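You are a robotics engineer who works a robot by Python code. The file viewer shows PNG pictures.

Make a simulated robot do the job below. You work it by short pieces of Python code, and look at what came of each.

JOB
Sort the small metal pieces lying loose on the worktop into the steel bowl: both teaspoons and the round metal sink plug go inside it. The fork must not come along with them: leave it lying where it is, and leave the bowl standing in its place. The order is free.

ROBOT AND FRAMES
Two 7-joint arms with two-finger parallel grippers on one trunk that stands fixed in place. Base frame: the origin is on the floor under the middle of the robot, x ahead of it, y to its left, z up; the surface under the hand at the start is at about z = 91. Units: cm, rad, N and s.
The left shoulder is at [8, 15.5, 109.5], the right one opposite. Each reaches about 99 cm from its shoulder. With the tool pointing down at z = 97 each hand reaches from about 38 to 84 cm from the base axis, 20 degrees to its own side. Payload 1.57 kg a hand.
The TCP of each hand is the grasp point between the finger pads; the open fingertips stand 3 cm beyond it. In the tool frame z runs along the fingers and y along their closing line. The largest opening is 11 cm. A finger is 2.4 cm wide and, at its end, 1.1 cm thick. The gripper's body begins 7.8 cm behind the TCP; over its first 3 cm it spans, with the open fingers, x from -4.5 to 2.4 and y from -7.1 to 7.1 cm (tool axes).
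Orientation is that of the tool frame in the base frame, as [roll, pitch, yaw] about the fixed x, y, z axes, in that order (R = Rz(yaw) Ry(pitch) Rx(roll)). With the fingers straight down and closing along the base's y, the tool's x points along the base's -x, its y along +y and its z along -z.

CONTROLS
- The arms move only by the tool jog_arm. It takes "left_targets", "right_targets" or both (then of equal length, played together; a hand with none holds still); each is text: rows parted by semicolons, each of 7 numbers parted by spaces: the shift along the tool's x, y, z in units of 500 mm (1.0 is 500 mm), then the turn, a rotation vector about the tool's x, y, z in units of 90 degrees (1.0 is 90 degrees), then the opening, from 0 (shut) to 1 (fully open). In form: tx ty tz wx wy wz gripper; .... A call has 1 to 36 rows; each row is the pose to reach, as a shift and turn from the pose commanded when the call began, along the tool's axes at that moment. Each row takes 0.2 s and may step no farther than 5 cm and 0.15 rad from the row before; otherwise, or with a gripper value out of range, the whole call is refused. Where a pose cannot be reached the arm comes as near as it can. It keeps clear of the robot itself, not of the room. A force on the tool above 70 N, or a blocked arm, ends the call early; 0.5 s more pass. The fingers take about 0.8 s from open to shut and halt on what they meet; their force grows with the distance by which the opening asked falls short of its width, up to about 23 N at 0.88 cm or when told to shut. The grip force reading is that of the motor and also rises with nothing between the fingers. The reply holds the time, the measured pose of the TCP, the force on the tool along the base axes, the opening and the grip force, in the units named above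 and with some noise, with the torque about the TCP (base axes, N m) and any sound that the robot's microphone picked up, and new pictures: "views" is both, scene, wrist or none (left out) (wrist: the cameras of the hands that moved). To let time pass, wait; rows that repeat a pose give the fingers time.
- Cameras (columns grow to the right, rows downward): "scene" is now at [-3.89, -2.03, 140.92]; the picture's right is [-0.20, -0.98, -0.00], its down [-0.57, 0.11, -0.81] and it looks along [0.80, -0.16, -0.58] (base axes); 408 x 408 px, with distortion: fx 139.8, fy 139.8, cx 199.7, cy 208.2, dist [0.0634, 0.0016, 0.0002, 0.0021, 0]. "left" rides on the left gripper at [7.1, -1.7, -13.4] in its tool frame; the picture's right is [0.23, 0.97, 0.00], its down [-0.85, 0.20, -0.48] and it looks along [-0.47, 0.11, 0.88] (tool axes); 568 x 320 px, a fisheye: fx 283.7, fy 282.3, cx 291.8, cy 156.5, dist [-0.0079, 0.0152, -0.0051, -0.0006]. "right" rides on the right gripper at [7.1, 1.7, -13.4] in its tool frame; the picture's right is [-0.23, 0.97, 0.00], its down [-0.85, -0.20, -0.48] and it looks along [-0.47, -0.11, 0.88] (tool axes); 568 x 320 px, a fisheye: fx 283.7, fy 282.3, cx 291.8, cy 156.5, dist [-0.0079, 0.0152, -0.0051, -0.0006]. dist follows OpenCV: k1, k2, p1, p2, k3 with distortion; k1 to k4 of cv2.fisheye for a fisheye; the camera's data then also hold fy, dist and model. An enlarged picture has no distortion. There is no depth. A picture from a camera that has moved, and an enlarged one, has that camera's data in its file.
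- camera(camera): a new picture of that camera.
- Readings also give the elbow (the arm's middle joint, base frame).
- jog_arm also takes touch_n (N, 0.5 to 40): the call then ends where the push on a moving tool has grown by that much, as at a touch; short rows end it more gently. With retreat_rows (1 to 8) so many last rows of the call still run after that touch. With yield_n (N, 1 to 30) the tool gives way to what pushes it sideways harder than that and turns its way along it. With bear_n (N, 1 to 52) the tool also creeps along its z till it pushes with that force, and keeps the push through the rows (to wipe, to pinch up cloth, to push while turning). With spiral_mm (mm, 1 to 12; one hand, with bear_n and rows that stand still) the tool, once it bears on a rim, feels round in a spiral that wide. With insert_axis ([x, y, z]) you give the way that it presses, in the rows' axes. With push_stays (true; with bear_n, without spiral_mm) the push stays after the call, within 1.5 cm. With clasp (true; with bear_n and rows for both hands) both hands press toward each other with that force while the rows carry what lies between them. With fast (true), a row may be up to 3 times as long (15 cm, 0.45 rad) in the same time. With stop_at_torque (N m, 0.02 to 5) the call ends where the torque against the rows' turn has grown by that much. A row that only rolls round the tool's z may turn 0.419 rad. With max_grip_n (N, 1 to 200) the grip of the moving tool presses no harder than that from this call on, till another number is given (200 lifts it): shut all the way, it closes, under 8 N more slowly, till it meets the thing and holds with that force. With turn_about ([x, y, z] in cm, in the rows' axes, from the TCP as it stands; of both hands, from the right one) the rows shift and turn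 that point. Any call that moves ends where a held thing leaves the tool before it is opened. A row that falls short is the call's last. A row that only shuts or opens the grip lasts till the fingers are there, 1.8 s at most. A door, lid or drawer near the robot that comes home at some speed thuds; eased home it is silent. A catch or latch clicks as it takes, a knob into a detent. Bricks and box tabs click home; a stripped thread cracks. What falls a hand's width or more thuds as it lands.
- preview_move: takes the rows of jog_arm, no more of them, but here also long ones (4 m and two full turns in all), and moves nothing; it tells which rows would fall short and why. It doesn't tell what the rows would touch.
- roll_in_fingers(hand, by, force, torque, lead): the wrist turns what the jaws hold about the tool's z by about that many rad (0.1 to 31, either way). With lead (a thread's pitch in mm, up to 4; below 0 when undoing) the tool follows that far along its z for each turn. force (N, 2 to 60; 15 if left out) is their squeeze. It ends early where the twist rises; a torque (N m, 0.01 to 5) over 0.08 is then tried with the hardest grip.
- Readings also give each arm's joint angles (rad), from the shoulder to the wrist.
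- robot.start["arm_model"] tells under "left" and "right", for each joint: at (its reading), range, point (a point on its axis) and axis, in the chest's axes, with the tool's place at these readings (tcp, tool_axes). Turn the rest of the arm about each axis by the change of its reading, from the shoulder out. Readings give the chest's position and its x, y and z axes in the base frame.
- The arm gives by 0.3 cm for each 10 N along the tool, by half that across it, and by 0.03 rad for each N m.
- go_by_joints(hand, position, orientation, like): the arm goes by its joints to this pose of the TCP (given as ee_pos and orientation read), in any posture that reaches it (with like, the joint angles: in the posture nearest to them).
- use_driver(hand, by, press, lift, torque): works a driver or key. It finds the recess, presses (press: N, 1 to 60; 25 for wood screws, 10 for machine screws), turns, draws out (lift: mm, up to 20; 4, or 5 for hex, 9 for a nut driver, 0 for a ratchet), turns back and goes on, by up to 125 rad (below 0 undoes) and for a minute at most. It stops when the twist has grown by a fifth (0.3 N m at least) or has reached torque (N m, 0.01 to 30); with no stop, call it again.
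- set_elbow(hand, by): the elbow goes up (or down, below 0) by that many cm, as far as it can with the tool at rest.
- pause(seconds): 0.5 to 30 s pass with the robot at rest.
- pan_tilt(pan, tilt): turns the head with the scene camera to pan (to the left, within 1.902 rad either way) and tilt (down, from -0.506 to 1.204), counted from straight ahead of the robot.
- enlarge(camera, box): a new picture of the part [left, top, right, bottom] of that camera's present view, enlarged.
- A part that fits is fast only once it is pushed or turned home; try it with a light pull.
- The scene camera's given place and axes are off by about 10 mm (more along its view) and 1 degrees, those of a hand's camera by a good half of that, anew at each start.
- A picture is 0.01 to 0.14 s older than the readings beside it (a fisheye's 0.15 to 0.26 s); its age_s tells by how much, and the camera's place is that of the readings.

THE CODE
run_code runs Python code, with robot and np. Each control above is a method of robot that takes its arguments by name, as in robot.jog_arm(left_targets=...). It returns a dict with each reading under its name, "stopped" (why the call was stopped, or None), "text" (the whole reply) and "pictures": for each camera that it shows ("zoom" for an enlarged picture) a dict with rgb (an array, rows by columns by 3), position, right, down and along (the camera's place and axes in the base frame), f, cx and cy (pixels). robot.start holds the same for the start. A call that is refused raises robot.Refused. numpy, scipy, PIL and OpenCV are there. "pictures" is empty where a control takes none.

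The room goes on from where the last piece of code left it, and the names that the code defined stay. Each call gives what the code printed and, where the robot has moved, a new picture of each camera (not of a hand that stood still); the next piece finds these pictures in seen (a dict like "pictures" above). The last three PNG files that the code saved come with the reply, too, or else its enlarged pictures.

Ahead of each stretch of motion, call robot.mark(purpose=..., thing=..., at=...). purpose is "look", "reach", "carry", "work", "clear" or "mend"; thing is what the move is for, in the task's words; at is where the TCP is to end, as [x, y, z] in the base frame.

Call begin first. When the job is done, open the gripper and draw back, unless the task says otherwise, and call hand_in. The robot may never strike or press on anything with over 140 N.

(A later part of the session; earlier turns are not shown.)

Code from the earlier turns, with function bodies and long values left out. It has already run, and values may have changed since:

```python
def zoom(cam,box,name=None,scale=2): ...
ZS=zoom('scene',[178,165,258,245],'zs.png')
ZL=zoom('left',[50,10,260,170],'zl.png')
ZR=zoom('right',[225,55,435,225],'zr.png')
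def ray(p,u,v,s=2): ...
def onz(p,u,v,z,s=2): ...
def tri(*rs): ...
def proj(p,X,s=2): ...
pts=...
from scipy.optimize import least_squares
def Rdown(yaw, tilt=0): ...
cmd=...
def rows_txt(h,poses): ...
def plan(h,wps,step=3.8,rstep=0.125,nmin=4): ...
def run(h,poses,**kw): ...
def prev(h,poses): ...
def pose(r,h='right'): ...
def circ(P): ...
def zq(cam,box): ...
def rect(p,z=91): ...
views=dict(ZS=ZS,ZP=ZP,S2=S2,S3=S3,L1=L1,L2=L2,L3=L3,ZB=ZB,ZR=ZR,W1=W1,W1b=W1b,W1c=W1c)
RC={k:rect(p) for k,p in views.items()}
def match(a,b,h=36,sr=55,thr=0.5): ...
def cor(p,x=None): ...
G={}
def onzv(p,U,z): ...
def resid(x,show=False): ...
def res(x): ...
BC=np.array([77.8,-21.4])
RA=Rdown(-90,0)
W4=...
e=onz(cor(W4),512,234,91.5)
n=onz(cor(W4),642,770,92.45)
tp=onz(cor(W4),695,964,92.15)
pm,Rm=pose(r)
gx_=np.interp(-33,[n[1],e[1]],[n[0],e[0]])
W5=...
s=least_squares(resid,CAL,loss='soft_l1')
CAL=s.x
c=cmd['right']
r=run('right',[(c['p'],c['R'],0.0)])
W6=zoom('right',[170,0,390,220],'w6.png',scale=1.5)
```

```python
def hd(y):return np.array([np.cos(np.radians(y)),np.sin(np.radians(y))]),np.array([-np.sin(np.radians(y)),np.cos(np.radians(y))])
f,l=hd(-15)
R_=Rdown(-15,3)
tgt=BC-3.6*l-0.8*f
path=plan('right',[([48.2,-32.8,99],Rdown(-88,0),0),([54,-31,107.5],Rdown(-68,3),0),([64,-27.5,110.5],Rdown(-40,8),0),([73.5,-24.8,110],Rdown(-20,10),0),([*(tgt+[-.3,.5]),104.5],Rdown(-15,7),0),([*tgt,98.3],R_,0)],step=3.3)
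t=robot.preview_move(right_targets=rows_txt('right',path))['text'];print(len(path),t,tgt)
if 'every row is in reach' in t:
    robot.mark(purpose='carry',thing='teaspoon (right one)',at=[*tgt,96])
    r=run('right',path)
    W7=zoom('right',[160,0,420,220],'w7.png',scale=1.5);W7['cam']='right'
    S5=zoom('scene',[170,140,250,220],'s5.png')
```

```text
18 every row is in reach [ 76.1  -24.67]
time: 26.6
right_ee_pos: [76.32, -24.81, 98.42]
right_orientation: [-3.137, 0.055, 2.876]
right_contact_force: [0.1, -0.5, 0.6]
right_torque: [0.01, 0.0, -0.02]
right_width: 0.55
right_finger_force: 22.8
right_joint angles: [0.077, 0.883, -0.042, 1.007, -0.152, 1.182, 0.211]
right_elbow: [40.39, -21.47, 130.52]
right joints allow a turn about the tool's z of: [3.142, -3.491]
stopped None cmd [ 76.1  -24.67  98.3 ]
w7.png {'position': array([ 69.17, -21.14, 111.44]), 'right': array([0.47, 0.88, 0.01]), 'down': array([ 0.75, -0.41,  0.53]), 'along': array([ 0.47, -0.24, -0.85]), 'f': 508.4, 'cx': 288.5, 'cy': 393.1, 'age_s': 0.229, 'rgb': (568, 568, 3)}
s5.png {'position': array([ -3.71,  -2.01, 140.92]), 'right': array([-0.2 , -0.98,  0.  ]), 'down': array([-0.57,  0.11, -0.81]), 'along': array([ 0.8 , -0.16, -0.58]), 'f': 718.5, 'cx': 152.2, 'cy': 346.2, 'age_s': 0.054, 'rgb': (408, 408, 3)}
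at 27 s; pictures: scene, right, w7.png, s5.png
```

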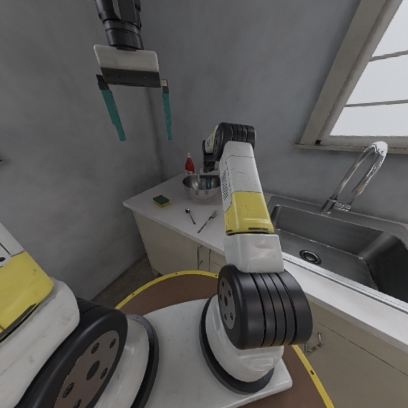

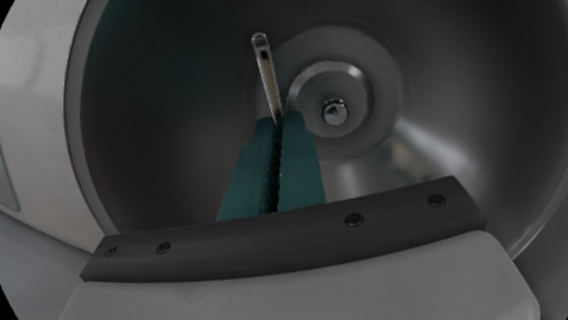

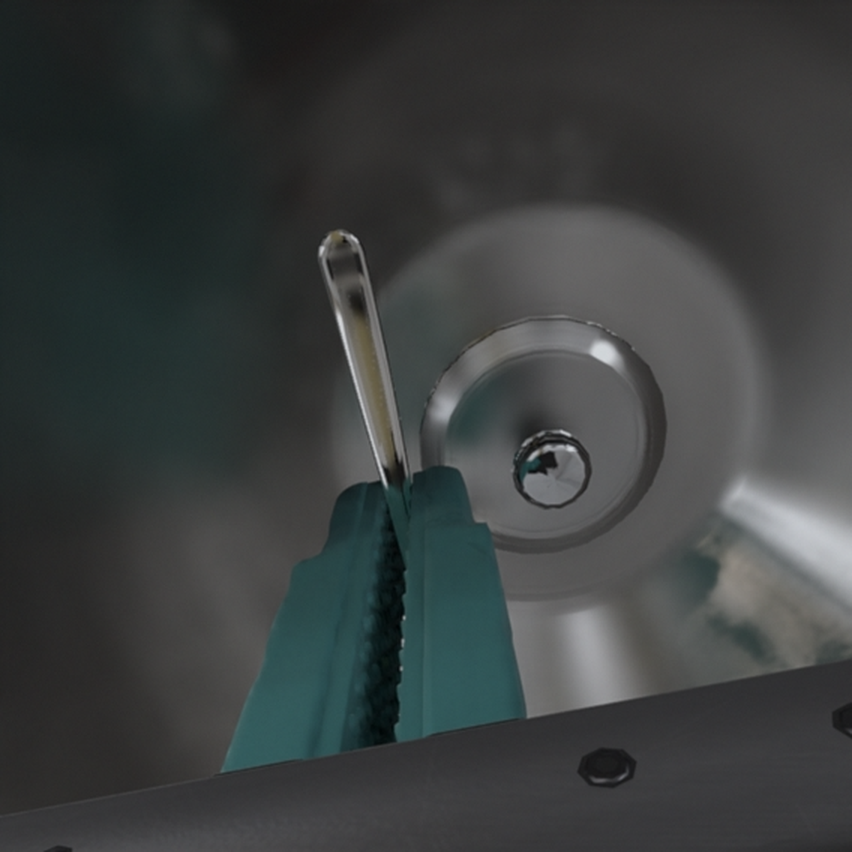

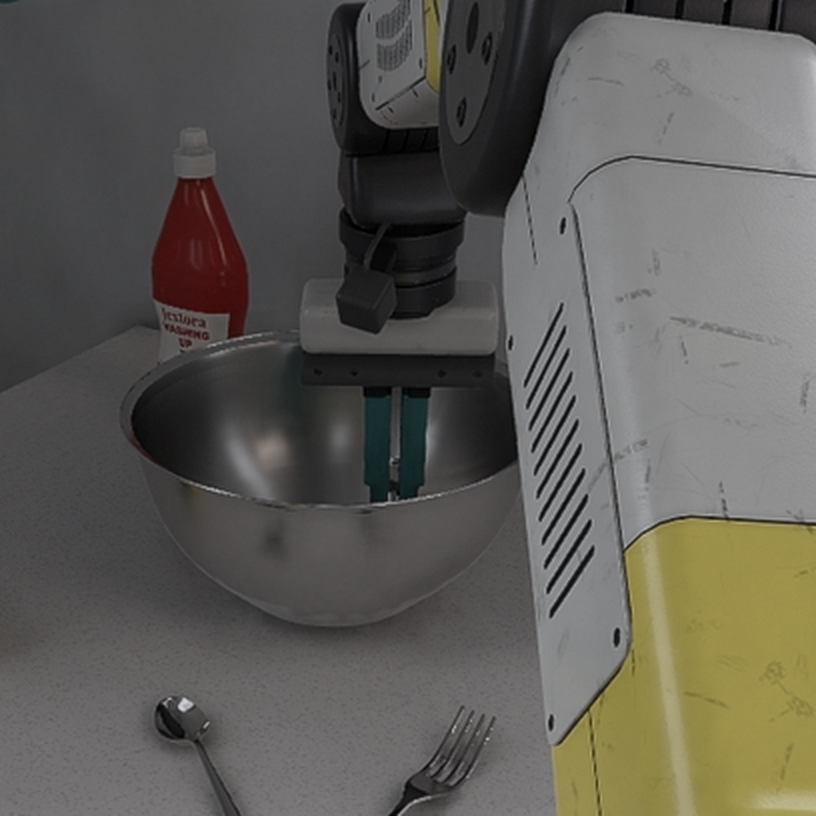

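```python
c=cmd['right']
ds=[.45,.9,1.3,1.7,2.0,2.3,2.55,2.8,3.0]
r=run('right',[(c['p']+np.array([.12*d,.12*d,-d]),c['R'],0) for d in ds],touch_n=1.8)
W8=zoom('right',[160,0,420,220],'w8.png',scale=1.5);W8['cam']='right'
```

```text
time: 28.1
right_ee_pos: [76.4, -24.53, 96.87]
right_orientation: [-3.137, 0.055, 2.876]
right_contact_force: [0.2, -0.3, 0.4]
right_torque: [0.01, -0.01, 0.0]
right_width: 0.55
right_finger_force: 22.6
right_joint angles: [0.077, 0.897, -0.044, 1.025, -0.152, 1.152, 0.216]
right_elbow: [40.96, -21.71, 130.12]
right joints allow a turn about the tool's z of: [3.142, -3.491]
stopped in row 5 (right hand): the force on the tool changed by as much as was asked; the commanded pose now lies on the row's line, as far along as the tool got
stopped stopped in row 5 (right hand): the force on the tool changed by as much as was asked; the commanded pose now lies on the row's line, as far along as the tool got cmd [ 76.4  -24.53  96.87]
w8.png {'position': array([ 69.3 , -20.73, 109.94]), 'right': array([0.47, 0.88, 0.01]), 'down': array([ 0.75, -0.41,  0.53]), 'along': array([ 0.47, -0.25, -0.85]), 'f': 508.4, 'cx': 288.5, 'cy': 393.1, 'age_s': 0.226, 'rgb': (568, 568, 3)}
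at 28 s; pictures: scene, right, w8.png
```

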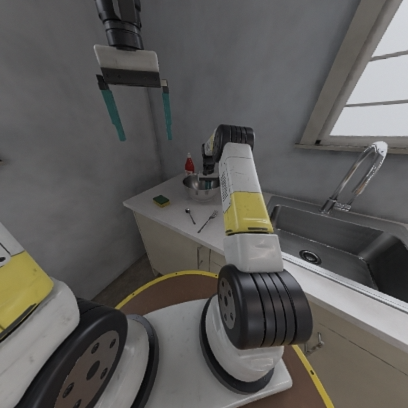

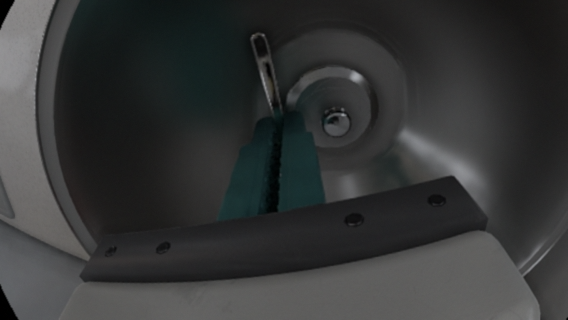

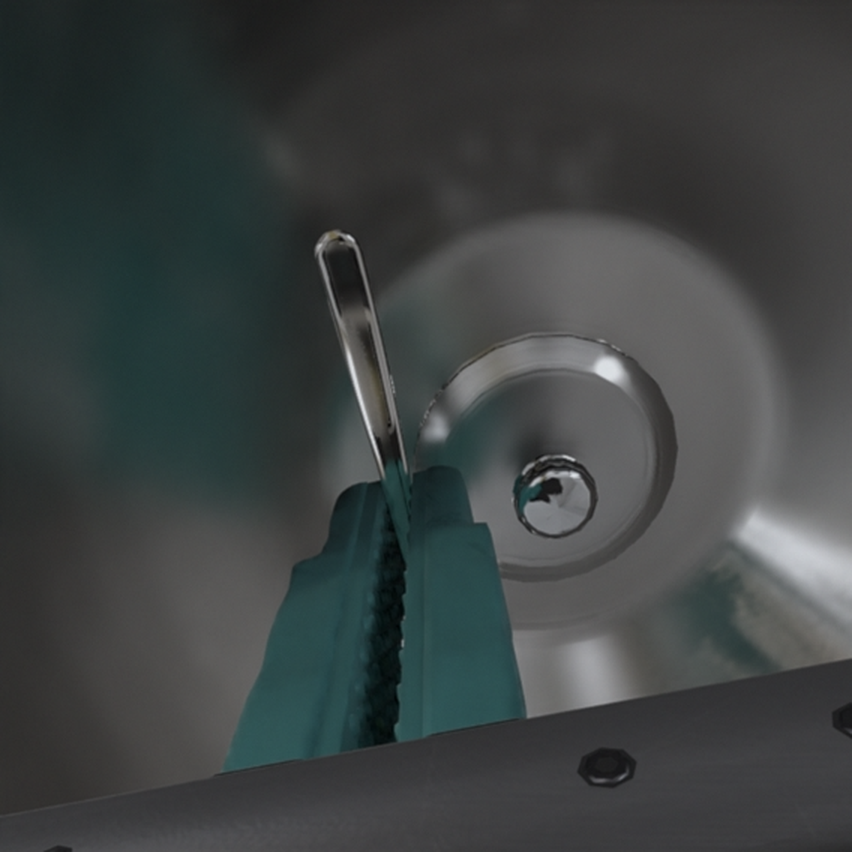

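```python
c=cmd['right'];c['R']=R_
robot.mark(purpose='clear',thing='teaspoon (right one)',at=list(c['p']))
r=run('right',[(c['p'],c['R'],.19)])
W9=zoom('right',[160,0,420,220],'w9.png',scale=1.5);W9['cam']='right'
for k in('B_end','B_neck','B_tip'):print(k,tri(*[ray(cor(p),*q) for p,q in zip([ZS,ZL,ZR],pts[k])]))
```

```text
time: 28.9
right_ee_pos: [76.36, -24.54, 96.87]
right_orientation: [-3.137, 0.055, 2.876]
right_contact_force: [-0.4, 0.0, -0.1]
right_mean force: [0.26, 0.04, 0.06]
right_torque: [-0.02, 0.0, -0.02]
right_width: 2.03
right_finger_force: 0.1
right_joint angles: [0.077, 0.897, -0.044, 1.026, -0.152, 1.152, 0.216]
right_elbow: [40.96, -21.71, 130.12]
right joints allow a turn about the tool's z of: [3.142, -3.491]
stopped None cmd [ 76.4  -24.53  96.87]
w9.png {'position': array([ 69.27, -20.74, 109.95]), 'right': array([0.47, 0.88, 0.01]), 'down': array([ 0.75, -0.41,  0.53]), 'along': array([ 0.46, -0.24, -0.85]), 'f': 508.4, 'cx': 288.5, 'cy': 393.1, 'age_s': 0.23, 'rgb': (568, 568, 3)}
B_end (array([ 51.89, -11.32,  91.44]), [0.03, 0.04, 0.03])
B_neck (array([61.15, -9.72, 92.1 ]), [0.1, 0.1])
B_tip (array([65.38, -8.78, 92.24]), [0.05, 0.05])
at 29 s; pictures: scene, right, w9.png
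```

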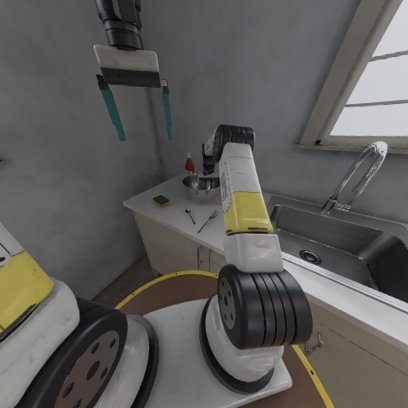

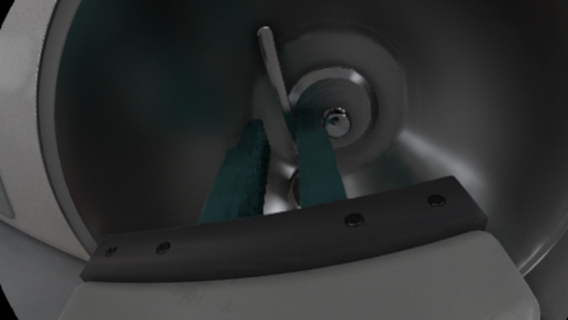

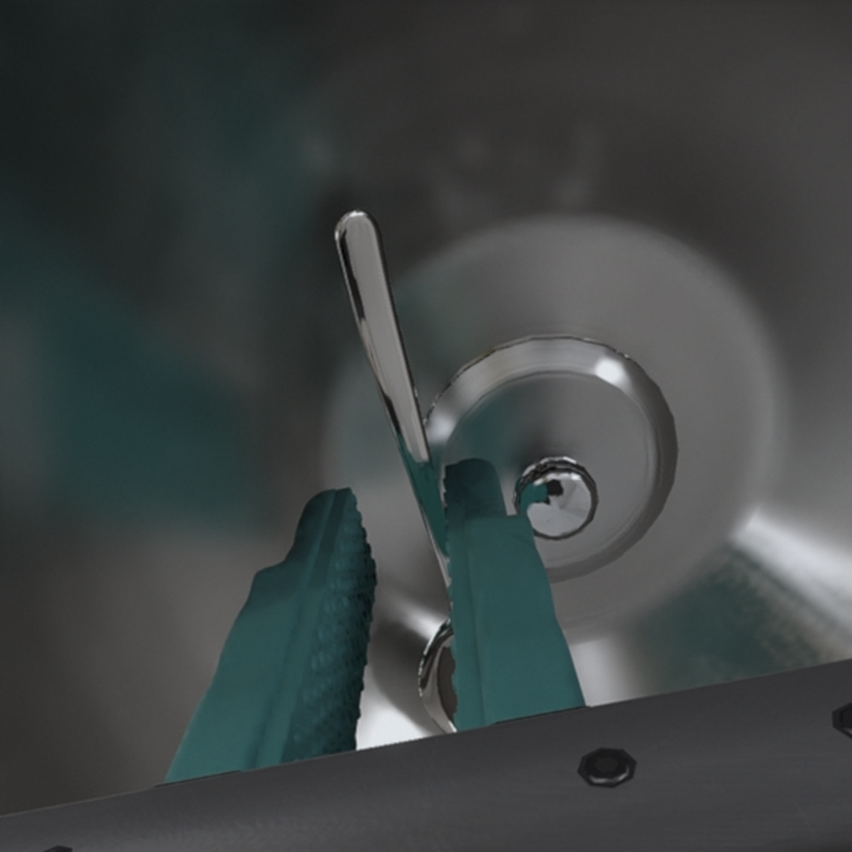

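```python
RS=Rdown(10.5,3)
gB=np.array([57.9,-10.25,94.15])
path=plan('right',[([75.9,-24.1,103.5],Rdown(-14,6),.22),([72.5,-21,109.3],Rdown(-8,8),.32),([63.5,-14.5,109.3],Rdown(4,5),.32),([58.4,-10.9,104],Rdown(10,3),.32),(gB+[-.2,0,4],RS,.32)],step=3.5)
t=robot.preview_move(right_targets=rows_txt('right',path))['text'];print(len(path),t)
for p in path:print(p[0],round(np.linalg.norm(p[0][:2]-BC),1))
if 'every row is in reach' in t:
    robot.mark(purpose='reach',thing='teaspoon (left one)',at=list(gB))
    r=run('right',path)
    W10=zoom('right',[170,0,390,220],'w10.png',scale=2);W10['cam']='right'
```

```text
14 every row is in reach
[ 76.38 -24.52  98.01] 3.4
[ 76.26 -24.41 100.28] 3.4
[ 75.87 -24.08 103.66] 3.3
[ 74.84 -23.11 106.76] 3.4
[ 73.06 -21.48 109.13] 4.7
[ 70.4  -19.37 109.3 ] 7.7
[ 67.62 -17.38 109.3 ] 10.9
[ 64.82 -15.43 109.3 ] 14.3
[ 62.08 -13.5  108.84] 17.6
[ 59.85 -11.96 106.78] 20.3
[ 58.38 -10.88 103.92] 22.1
[ 57.88 -10.42 101.07] 22.7
[ 57.72 -10.27  99.13] 23.0
[ 57.7  -10.25  98.15] 23.0
time: 32.2
right_ee_pos: [57.78, -10.25, 97.8]
right_orientation: [-3.138, 0.05, -2.962]
right_contact_force: [0.4, 0.3, 0.8]
right_torque: [0.02, 0.0, 0.01]
right_width: 3.47
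right_finger_force: 0.1
right_joint angles: [-0.115, 0.468, 0.042, 1.876, -0.257, 0.784, 0.15]
right_elbow: [29.01, -18.11, 142.91]
right joints allow a turn about the tool's z of: [2.967, -3.84]
stopped None cmd [ 57.7  -10.25  98.15]
w10.png {'position': array([ 49.72,  -9.85, 110.68]), 'right': array([0.05, 1.  , 0.01]), 'down': array([ 0.85, -0.05,  0.52]), 'along': array([ 0.52, -0.02, -0.85]), 'f': 615.2, 'cx': 318.0, 'cy': 414.0, 'age_s': 0.22, 'rgb': (568, 568, 3)}
at 32 s; pictures: scene, right, w10.png
```

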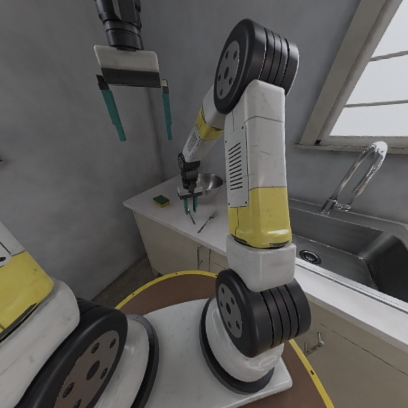

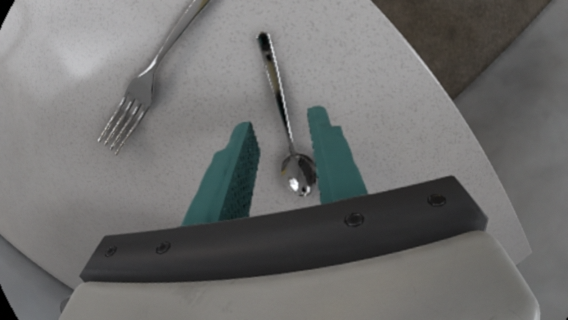

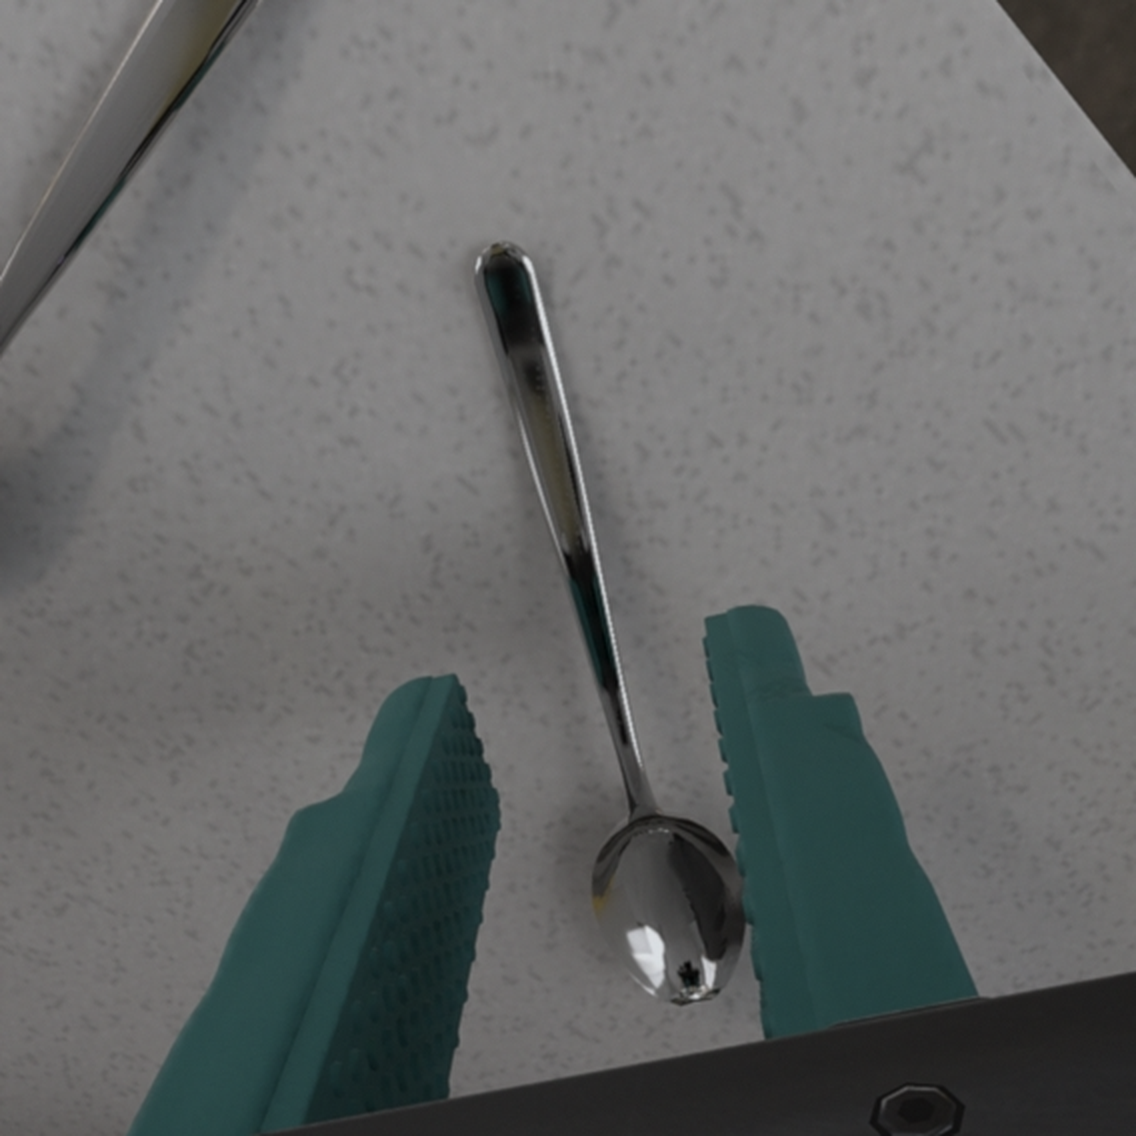

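```python
e=onz(cor(W10),502,241,91.45);n=onz(cor(W10),644,812,92.3);tp=onz(cor(W10),695,1003,92.2);print(e,n,tp)
pm,Rm=pose(r)
gy_=np.interp(57.9,[e[0],n[0]],[e[1],n[1]]);print(gy_)
c=cmd['right'];c['p']=pm
if abs(gy_+10.25)<.6:
    zs=[97.3,96.8,96.3,95.8,95.3,94.85,94.5,94.25,94.1]
    ps=[([*(pm[:2]+(np.array([57.9,gy_])-pm[:2])*min(1,(i+1)/5)),z],RS,.32) for i,z in enumerate(zs)]
    r=run('right',ps,touch_n=2.5)
    W11=zoom('right',[170,0,390,220],'w11.png',scale=1.5);W11['cam']='right'
```

```text
[ 51.79 -11.19  91.45] [60.95 -9.55 92.3 ] [65.4  -8.73 92.2 ]
-10.09306828800349
time: 34.3
right_ee_pos: [57.88, -9.94, 94.49]
right_orientation: [-3.138, 0.05, -2.962]
right_contact_force: [-0.1, 0.7, -0.4]
right_torque: [0.01, -0.01, 0.0]
right_width: 3.47
right_finger_force: 0.1
right_joint angles: [-0.117, 0.525, 0.03, 1.895, -0.272, 0.709, 0.164]
right_elbow: [30.65, -17.95, 141.66]
right joints allow a turn about the tool's z of: [2.269, -3.84]
stopped None cmd [ 57.9  -10.09  94.1 ]
w11.png {'position': array([ 50.01,  -9.63, 107.5 ]), 'right': array([0.05, 1.  , 0.01]), 'down': array([ 0.85, -0.05,  0.52]), 'along': array([ 0.52, -0.02, -0.85]), 'f': 615.2, 'cx': 318.0, 'cy': 414.0, 'age_s': 0.246, 'rgb': (568, 568, 3)}
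at 34 s; pictures: scene, right, w11.png
```

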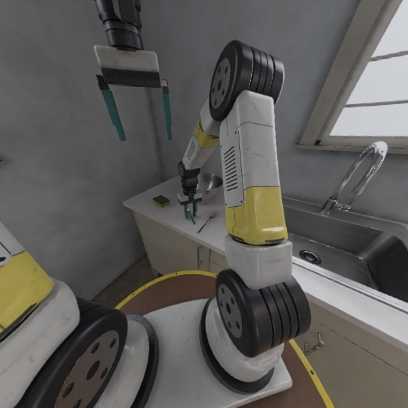

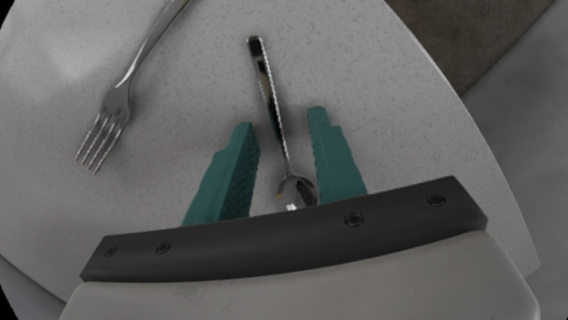

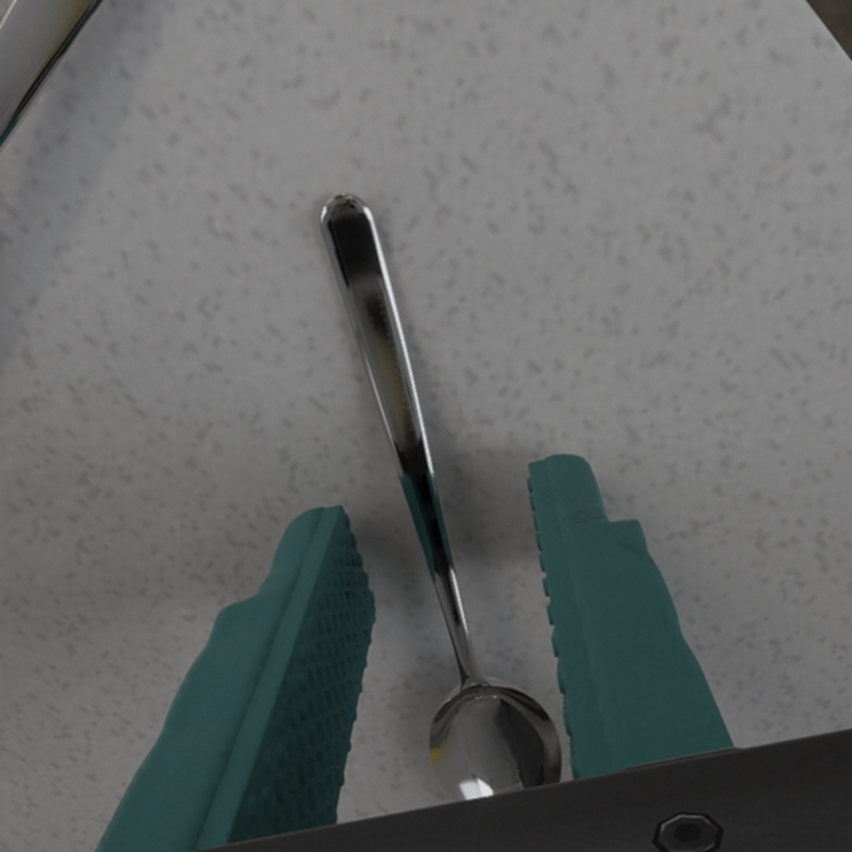

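```python
c=cmd['right'];c['p']=pose(r)[0]
q=np.array([57.9,-10.1,94.13])
r=run('right',[(q,RS,.24),(q,RS,0)])
W12=zoom('right',[170,0,390,220],'w12.png',scale=1.5);W12['cam']='right'
```

```text
time: 35.2
right_ee_pos: [57.92, -10.26, 94.13]
right_orientation: [-3.138, 0.05, -2.962]
right_contact_force: [0.4, 0.6, 0.5]
right_torque: [-0.05, -0.01, 0.04]
right_width: 0.57
right_finger_force: 23.2
right_joint angles: [-0.113, 0.529, 0.028, 1.899, -0.272, 0.7, 0.161]
right_elbow: [31.25, -18.02, 141.25]
right joints allow a turn about the tool's z of: [2.269, -3.84]
stopped None cmd [ 57.9  -10.1   94.13]
w12.png {'position': array([ 49.91,  -9.96, 107.09]), 'right': array([0.05, 1.  , 0.01]), 'down': array([ 0.85, -0.04,  0.52]), 'along': array([ 0.52, -0.02, -0.85]), 'f': 615.2, 'cx': 318.0, 'cy': 414.0, 'age_s': 0.217, 'rgb': (568, 568, 3)}
at 35 s; pictures: scene, right, w12.png
```

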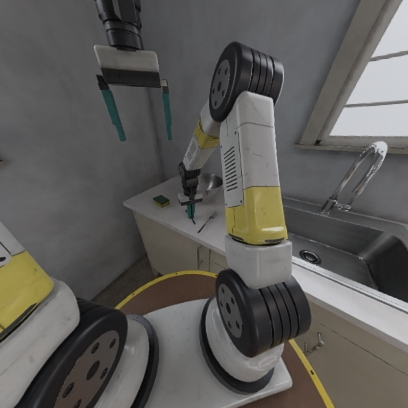

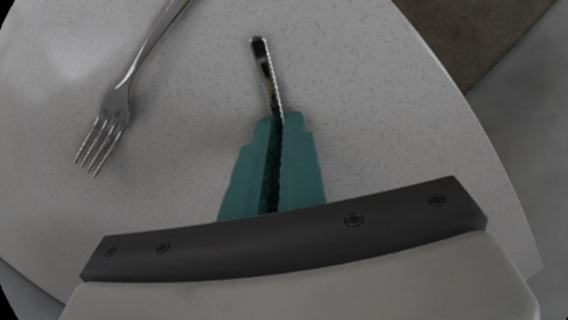

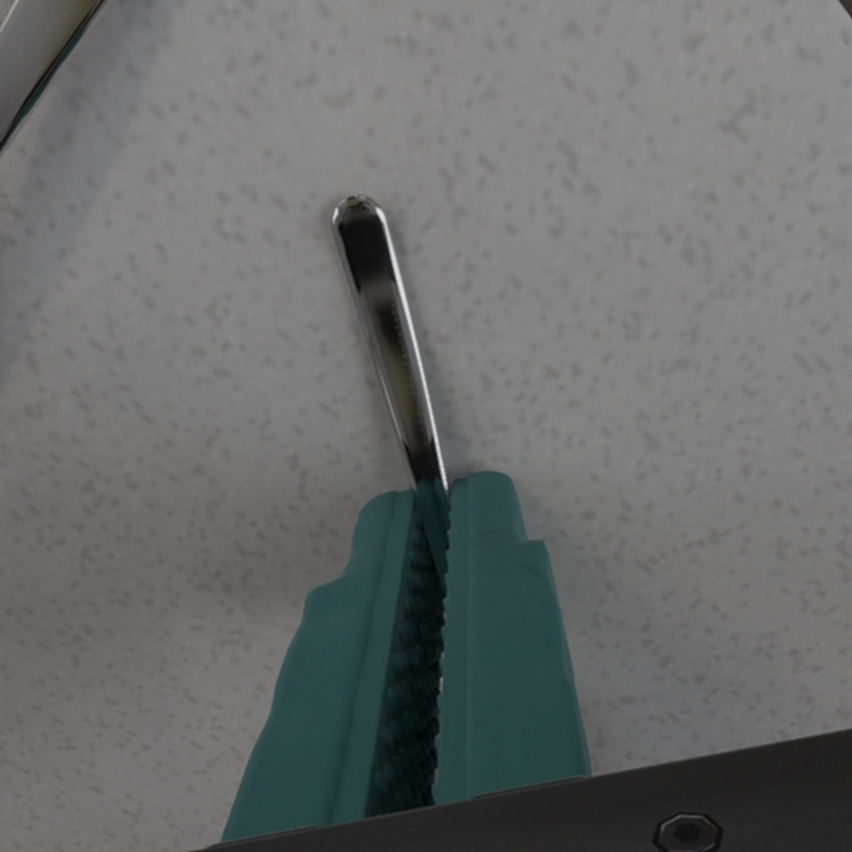

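```python
f,l=hd(-8)
R_=Rdown(-8,3)
tgt=BC+3.3*l-0.65*f
path=plan('right',[([58.1,-10.3,102],RS,0),([60.5,-11.5,108.7],Rdown(8,5),0),([68,-15,110.5],Rdown(0,9),0),([74.8,-17.8,109.3],Rdown(-6,10),0),([*(tgt+[-.6,-.5]),104],Rdown(-8,7),0),([*tgt,98.3],R_,0)],step=3.3)
# clearance of the spoon to the rim
pg,Rg=pose(r);loc=[Rg.T@(e+(tp-e)*a-[0,0,.6*a]-pg) for a in np.linspace(0,1,15)]
print('min clearance',[round(min(np.hypot(np.linalg.norm((p+R@x)[:2]-BC)-12.6,(p+R@x)[2]-103.4) for x in loc),1) for p,R,g in path])
t=robot.preview_move(right_targets=rows_txt('right',path))['text'];print(len(path),t,tgt)
if 'every row is in reach' in t:
    robot.mark(purpose='carry',thing='teaspoon (left one)',at=[*tgt,96.5])
    r=run('right',path)
    W13=zoom('right',[130,0,390,220],'w13.png',scale=1.5);W13['cam']='right'
```

```text
min clearance [np.float64(12.0), np.float64(10.1), np.float64(7.5), np.float64(5.3), np.float64(3.8), np.float64(3.8), np.float64(4.3), np.float64(4.5), np.float64(4.1), np.float64(3.3), np.float64(3.7), np.float64(4.3), np.float64(5.6), np.float64(6.8), np.float64(8.2), np.float64(9.0)]
16 every row is in reach [ 77.62 -18.04]
time: 38.8
right_ee_pos: [77.37, -18.2, 98.25]
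right_orientation: [-3.139, 0.049, 3.002]
right_contact_force: [0.2, 0.4, -0.3]
right_torque: [-0.01, 0.02, 0.0]
right_width: 0.57
right_finger_force: 23.7
right_joint angles: [-0.009, 0.92, -0.026, 0.97, -0.159, 1.203, 0.183]
right_elbow: [41.56, -18.51, 129.88]
right joints allow a turn about the tool's z of: [3.142, -3.491]
stopped None cmd [ 77.62 -18.04  98.3 ]
w13.png {'position': array([ 69.89, -15.43, 111.19]), 'right': array([0.36, 0.93, 0.01]), 'down': array([ 0.8 , -0.31,  0.52]), 'along': array([ 0.49, -0.18, -0.85]), 'f': 499.2, 'cx': 365.1, 'cy': 396.8, 'age_s': 0.233, 'rgb': (568, 568, 3)}
at 39 s; pictures: scene, right, w13.png
```

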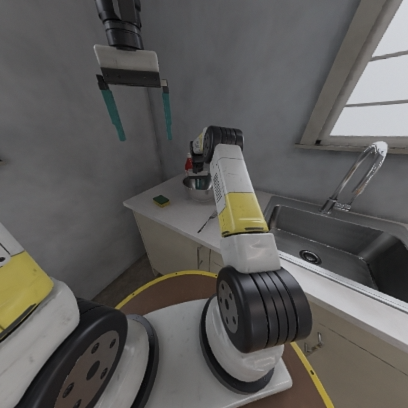

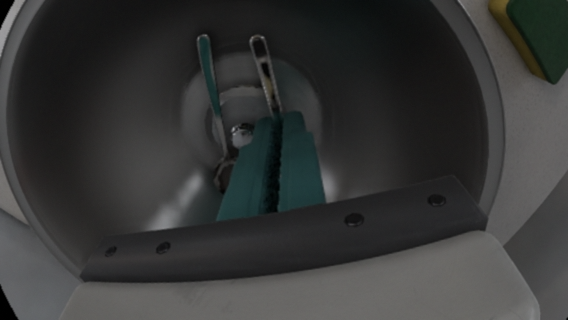

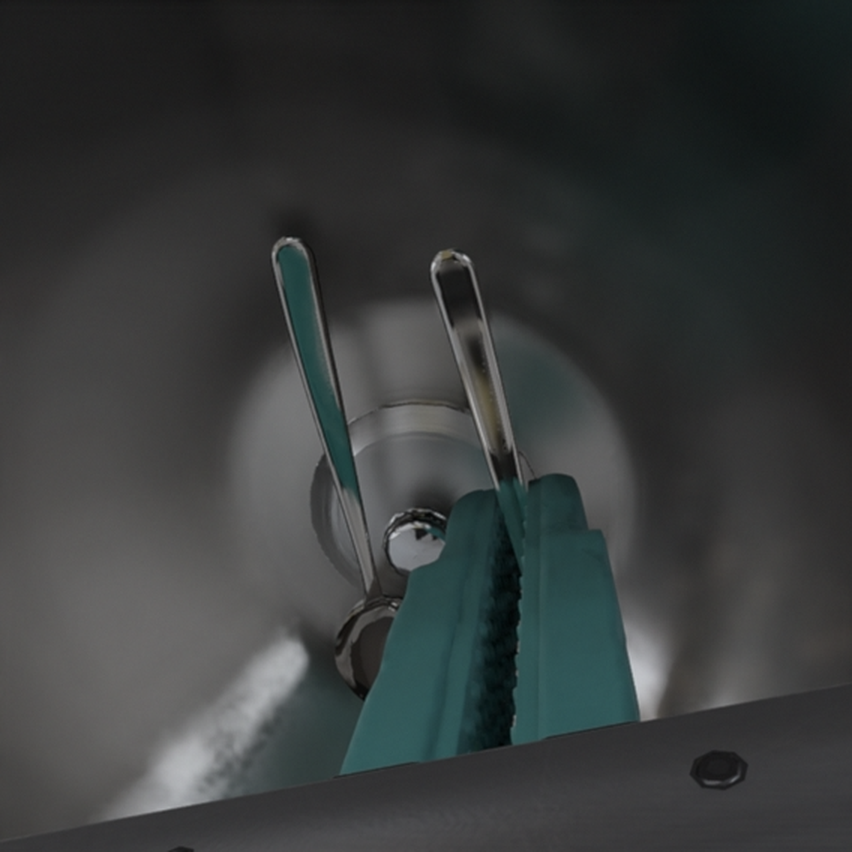

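```python
print('knob',onz(cor(W13),418,548,94,1.5))
c=cmd['right']
ds=[.45,.9,1.25,1.55,1.85,2.1,2.35,2.6,2.8]
r=run('right',[(c['p']+np.array([0,0,-d]),c['R'],0) for d in ds],touch_n=1.8)
```

```text
knob [ 77.58 -21.32  94.  ]
time: 40.6
right_ee_pos: [77.41, -18.06, 96.39]
right_orientation: [-3.139, 0.049, 3.002]
right_contact_force: [-0.2, -0.5, 0.4]
right_torque: [0.01, 0.01, 0.01]
right_width: 0.57
right_finger_force: 23.1
right_joint angles: [-0.005, 0.939, -0.028, 0.983, -0.159, 1.169, 0.183]
right_elbow: [41.84, -18.69, 129.21]
right joints allow a turn about the tool's z of: [3.142, -3.491]
stopped in row 6 (right hand): the force on the tool changed by as much as was asked; the commanded pose now lies on the row's line, as far along as the tool got
stopped stopped in row 6 (right hand): the force on the tool changed by as much as was asked; the commanded pose now lies on the row's line, as far along as the tool got cmd [ 77.41 -18.06  96.39]
at 41 s; pictures: scene, right
```

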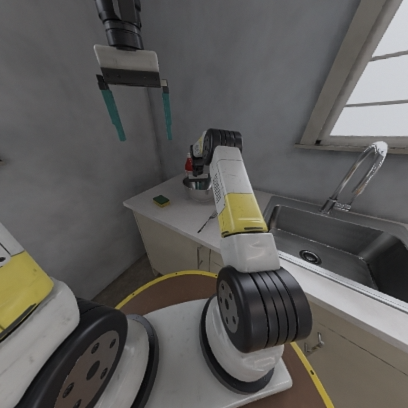

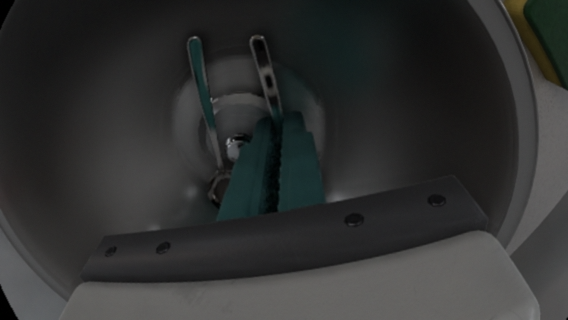

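```python
c=cmd['right'];c['R']=R_;c['g']=.19
end=[64,-24,119]
path=plan('right',[([76.7,-18.2,103.5],Rdown(-8,6),.22),([73,-20,111],Rdown(-6,13),.6),(end,Rdown(0,20),1)],step=3.5)
t=robot.preview_move(right_targets=rows_txt('right',path))['text'];print(len(path),t)
if 'every row is in reach' in t:
    robot.mark(purpose='clear',thing='teaspoon (left one)',at=end)
    r=run('right',[(c['p'],c['R'],.19)])
    r=run('right',path)
    W14=zoom('right',[200,30,400,210],'w14.png',scale=1.5)
    ZS2=zoom('scene',[178,165,258,245],'zs2.png')
    ZL2=zoom('left',[50,10,260,170],'zl2.png')
```

```text
11 every row is in reach
time: 41.4
right_ee_pos: [77.45, -18.07, 96.4]
right_orientation: [-3.139, 0.049, 3.002]
right_contact_force: [-0.9, -0.3, -0.8]
right_mean force: [-0.01, -0.07, 0.08]
right_torque: [-0.06, 0.03, -0.01]
right_width: 2.07
right_finger_force: 0.1
right_joint angles: [-0.005, 0.941, -0.028, 0.977, -0.159, 1.173, 0.183]
right_elbow: [41.99, -18.7, 129.38]
right joints allow a turn about the tool's z of: [3.142, -3.491]
stopped None cmd [ 77.41 -18.06  96.39]
time: 43.9
right_ee_pos: [64.02, -24.03, 119.14]
right_orientation: [-3.133, 0.347, -3.138]
right_contact_force: [-1.1, 0.4, -0.6]
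right_torque: [0.04, 0.01, 0.0]
right_width: 11.02
right_finger_force: 0.0
right_joint angles: [0.049, 0.23, -0.016, 1.559, -0.157, 0.997, -0.031]
right_elbow: [20.73, -22.2, 145.97]
right joints allow a turn about the tool's z of: [3.142, -3.142]
stopped None cmd [ 64. -24. 119.]
w14.png {'position': array([ 52.71, -22.09, 129.35]), 'right': array([0.21, 0.97, 0.07]), 'down': array([ 0.64, -0.19,  0.74]), 'along': array([ 0.74, -0.11, -0.67]), 'f': 714.9, 'cx': 258.3, 'cy': 393.4, 'age_s': 0.238, 'rgb': (568, 568, 3)}
zs2.png {'position': array([ -3.83,  -2.01, 140.92]), 'right': array([-0.2 , -0.98,  0.  ]), 'down': array([-0.57,  0.11, -0.81]), 'along': array([ 0.8 , -0.16, -0.58]), 'f': 717.2, 'cx': 112.0, 'cy': 220.0, 'age_s': 0.03, 'rgb': (408, 408, 3)}
zl2.png {'position': array([ 36.31,   0.98, 148.59]), 'right': array([-0.23,  0.97,  0.  ]), 'down': array([0.86, 0.2 , 0.48]), 'along': array([ 0.46,  0.11, -0.88]), 'f': 470.8, 'cx': 620.9, 'cy': 457.8, 'age_s': 0.202, 'rgb': (568, 568, 3)}
at 44 s; pictures: scene, right, w14.png, zs2.png, zl2.png
```

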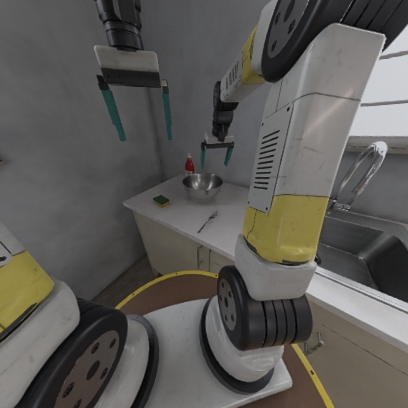

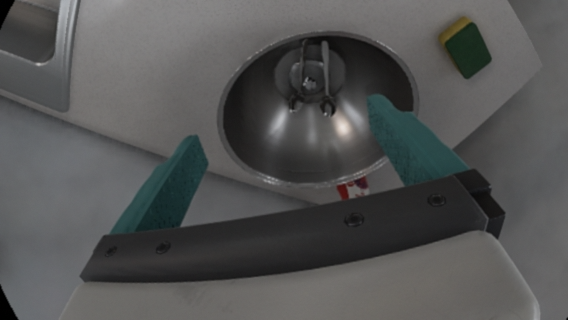

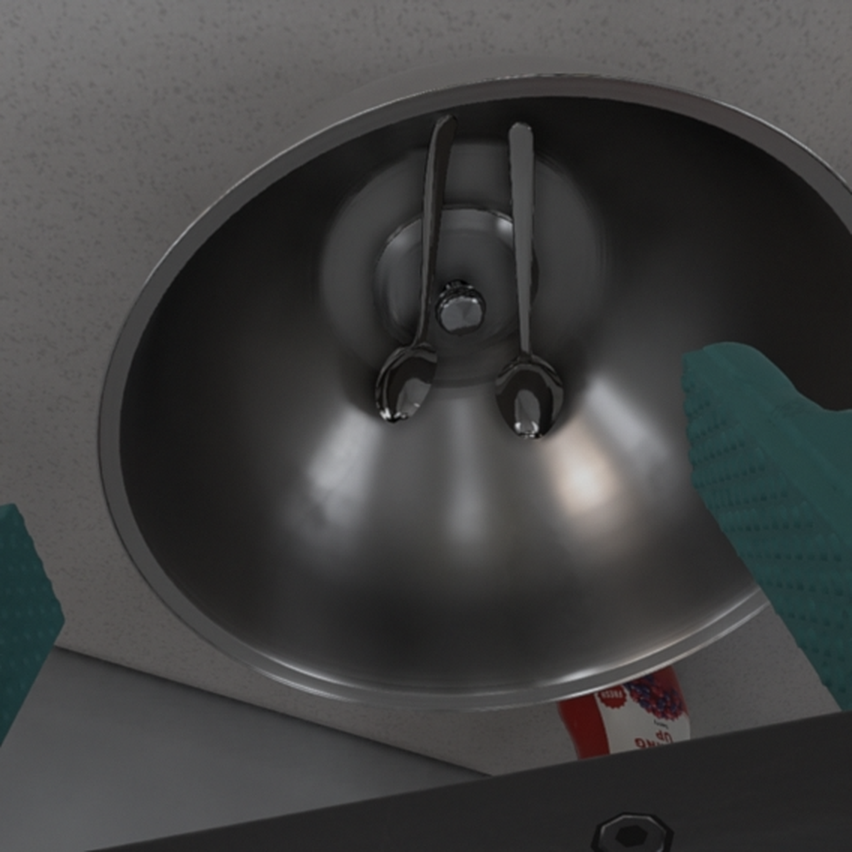

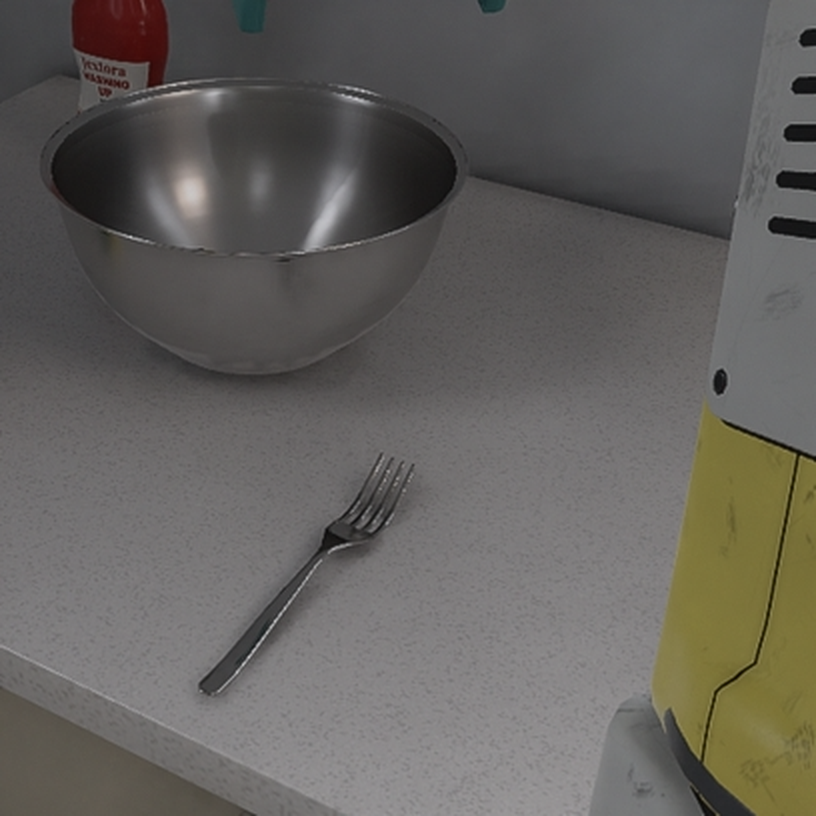

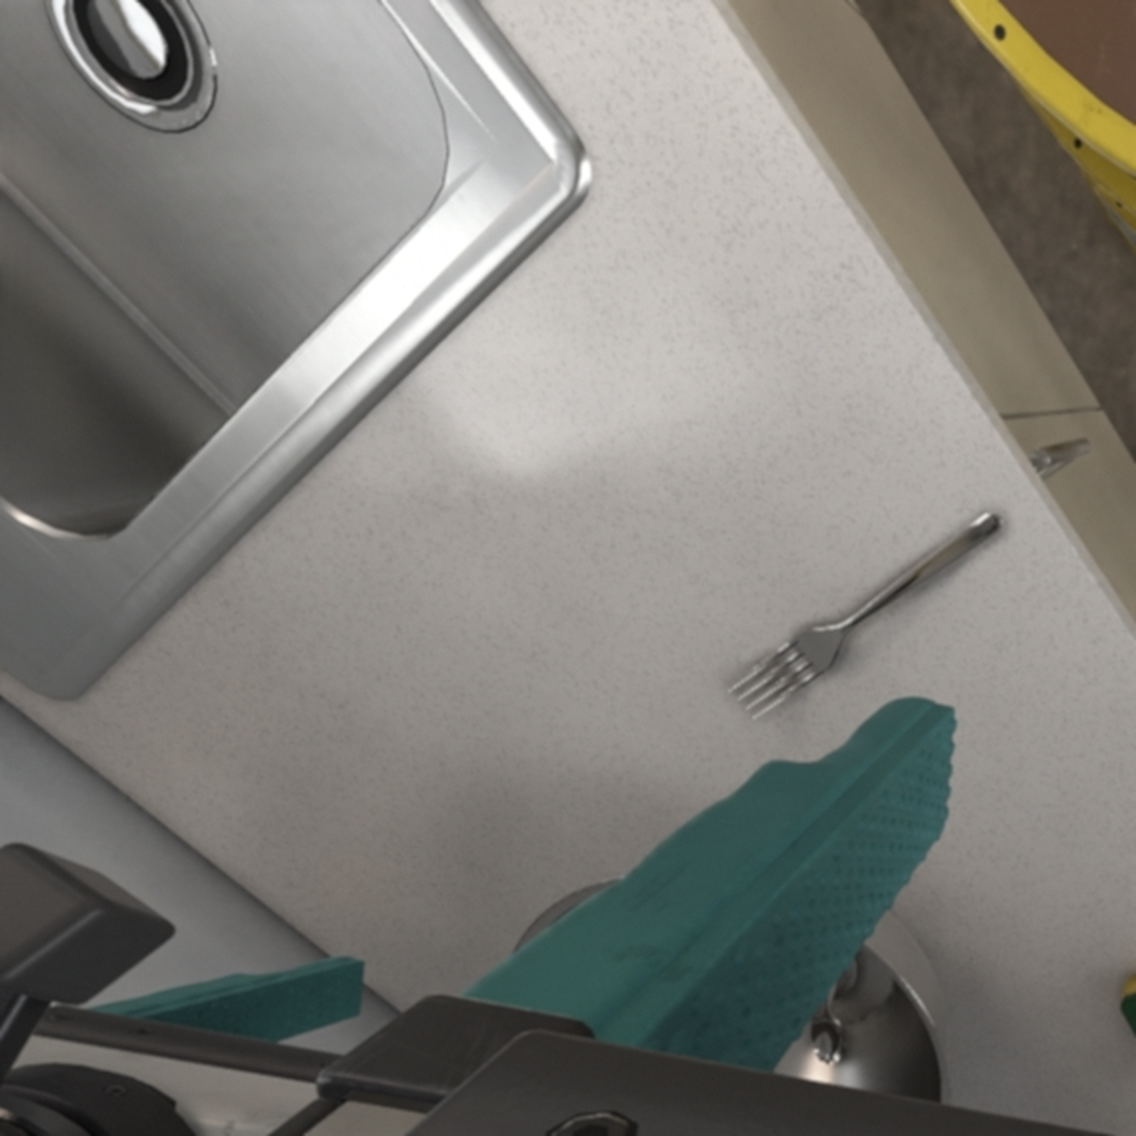

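Request:
hand_in()

```text
Handed in.
```

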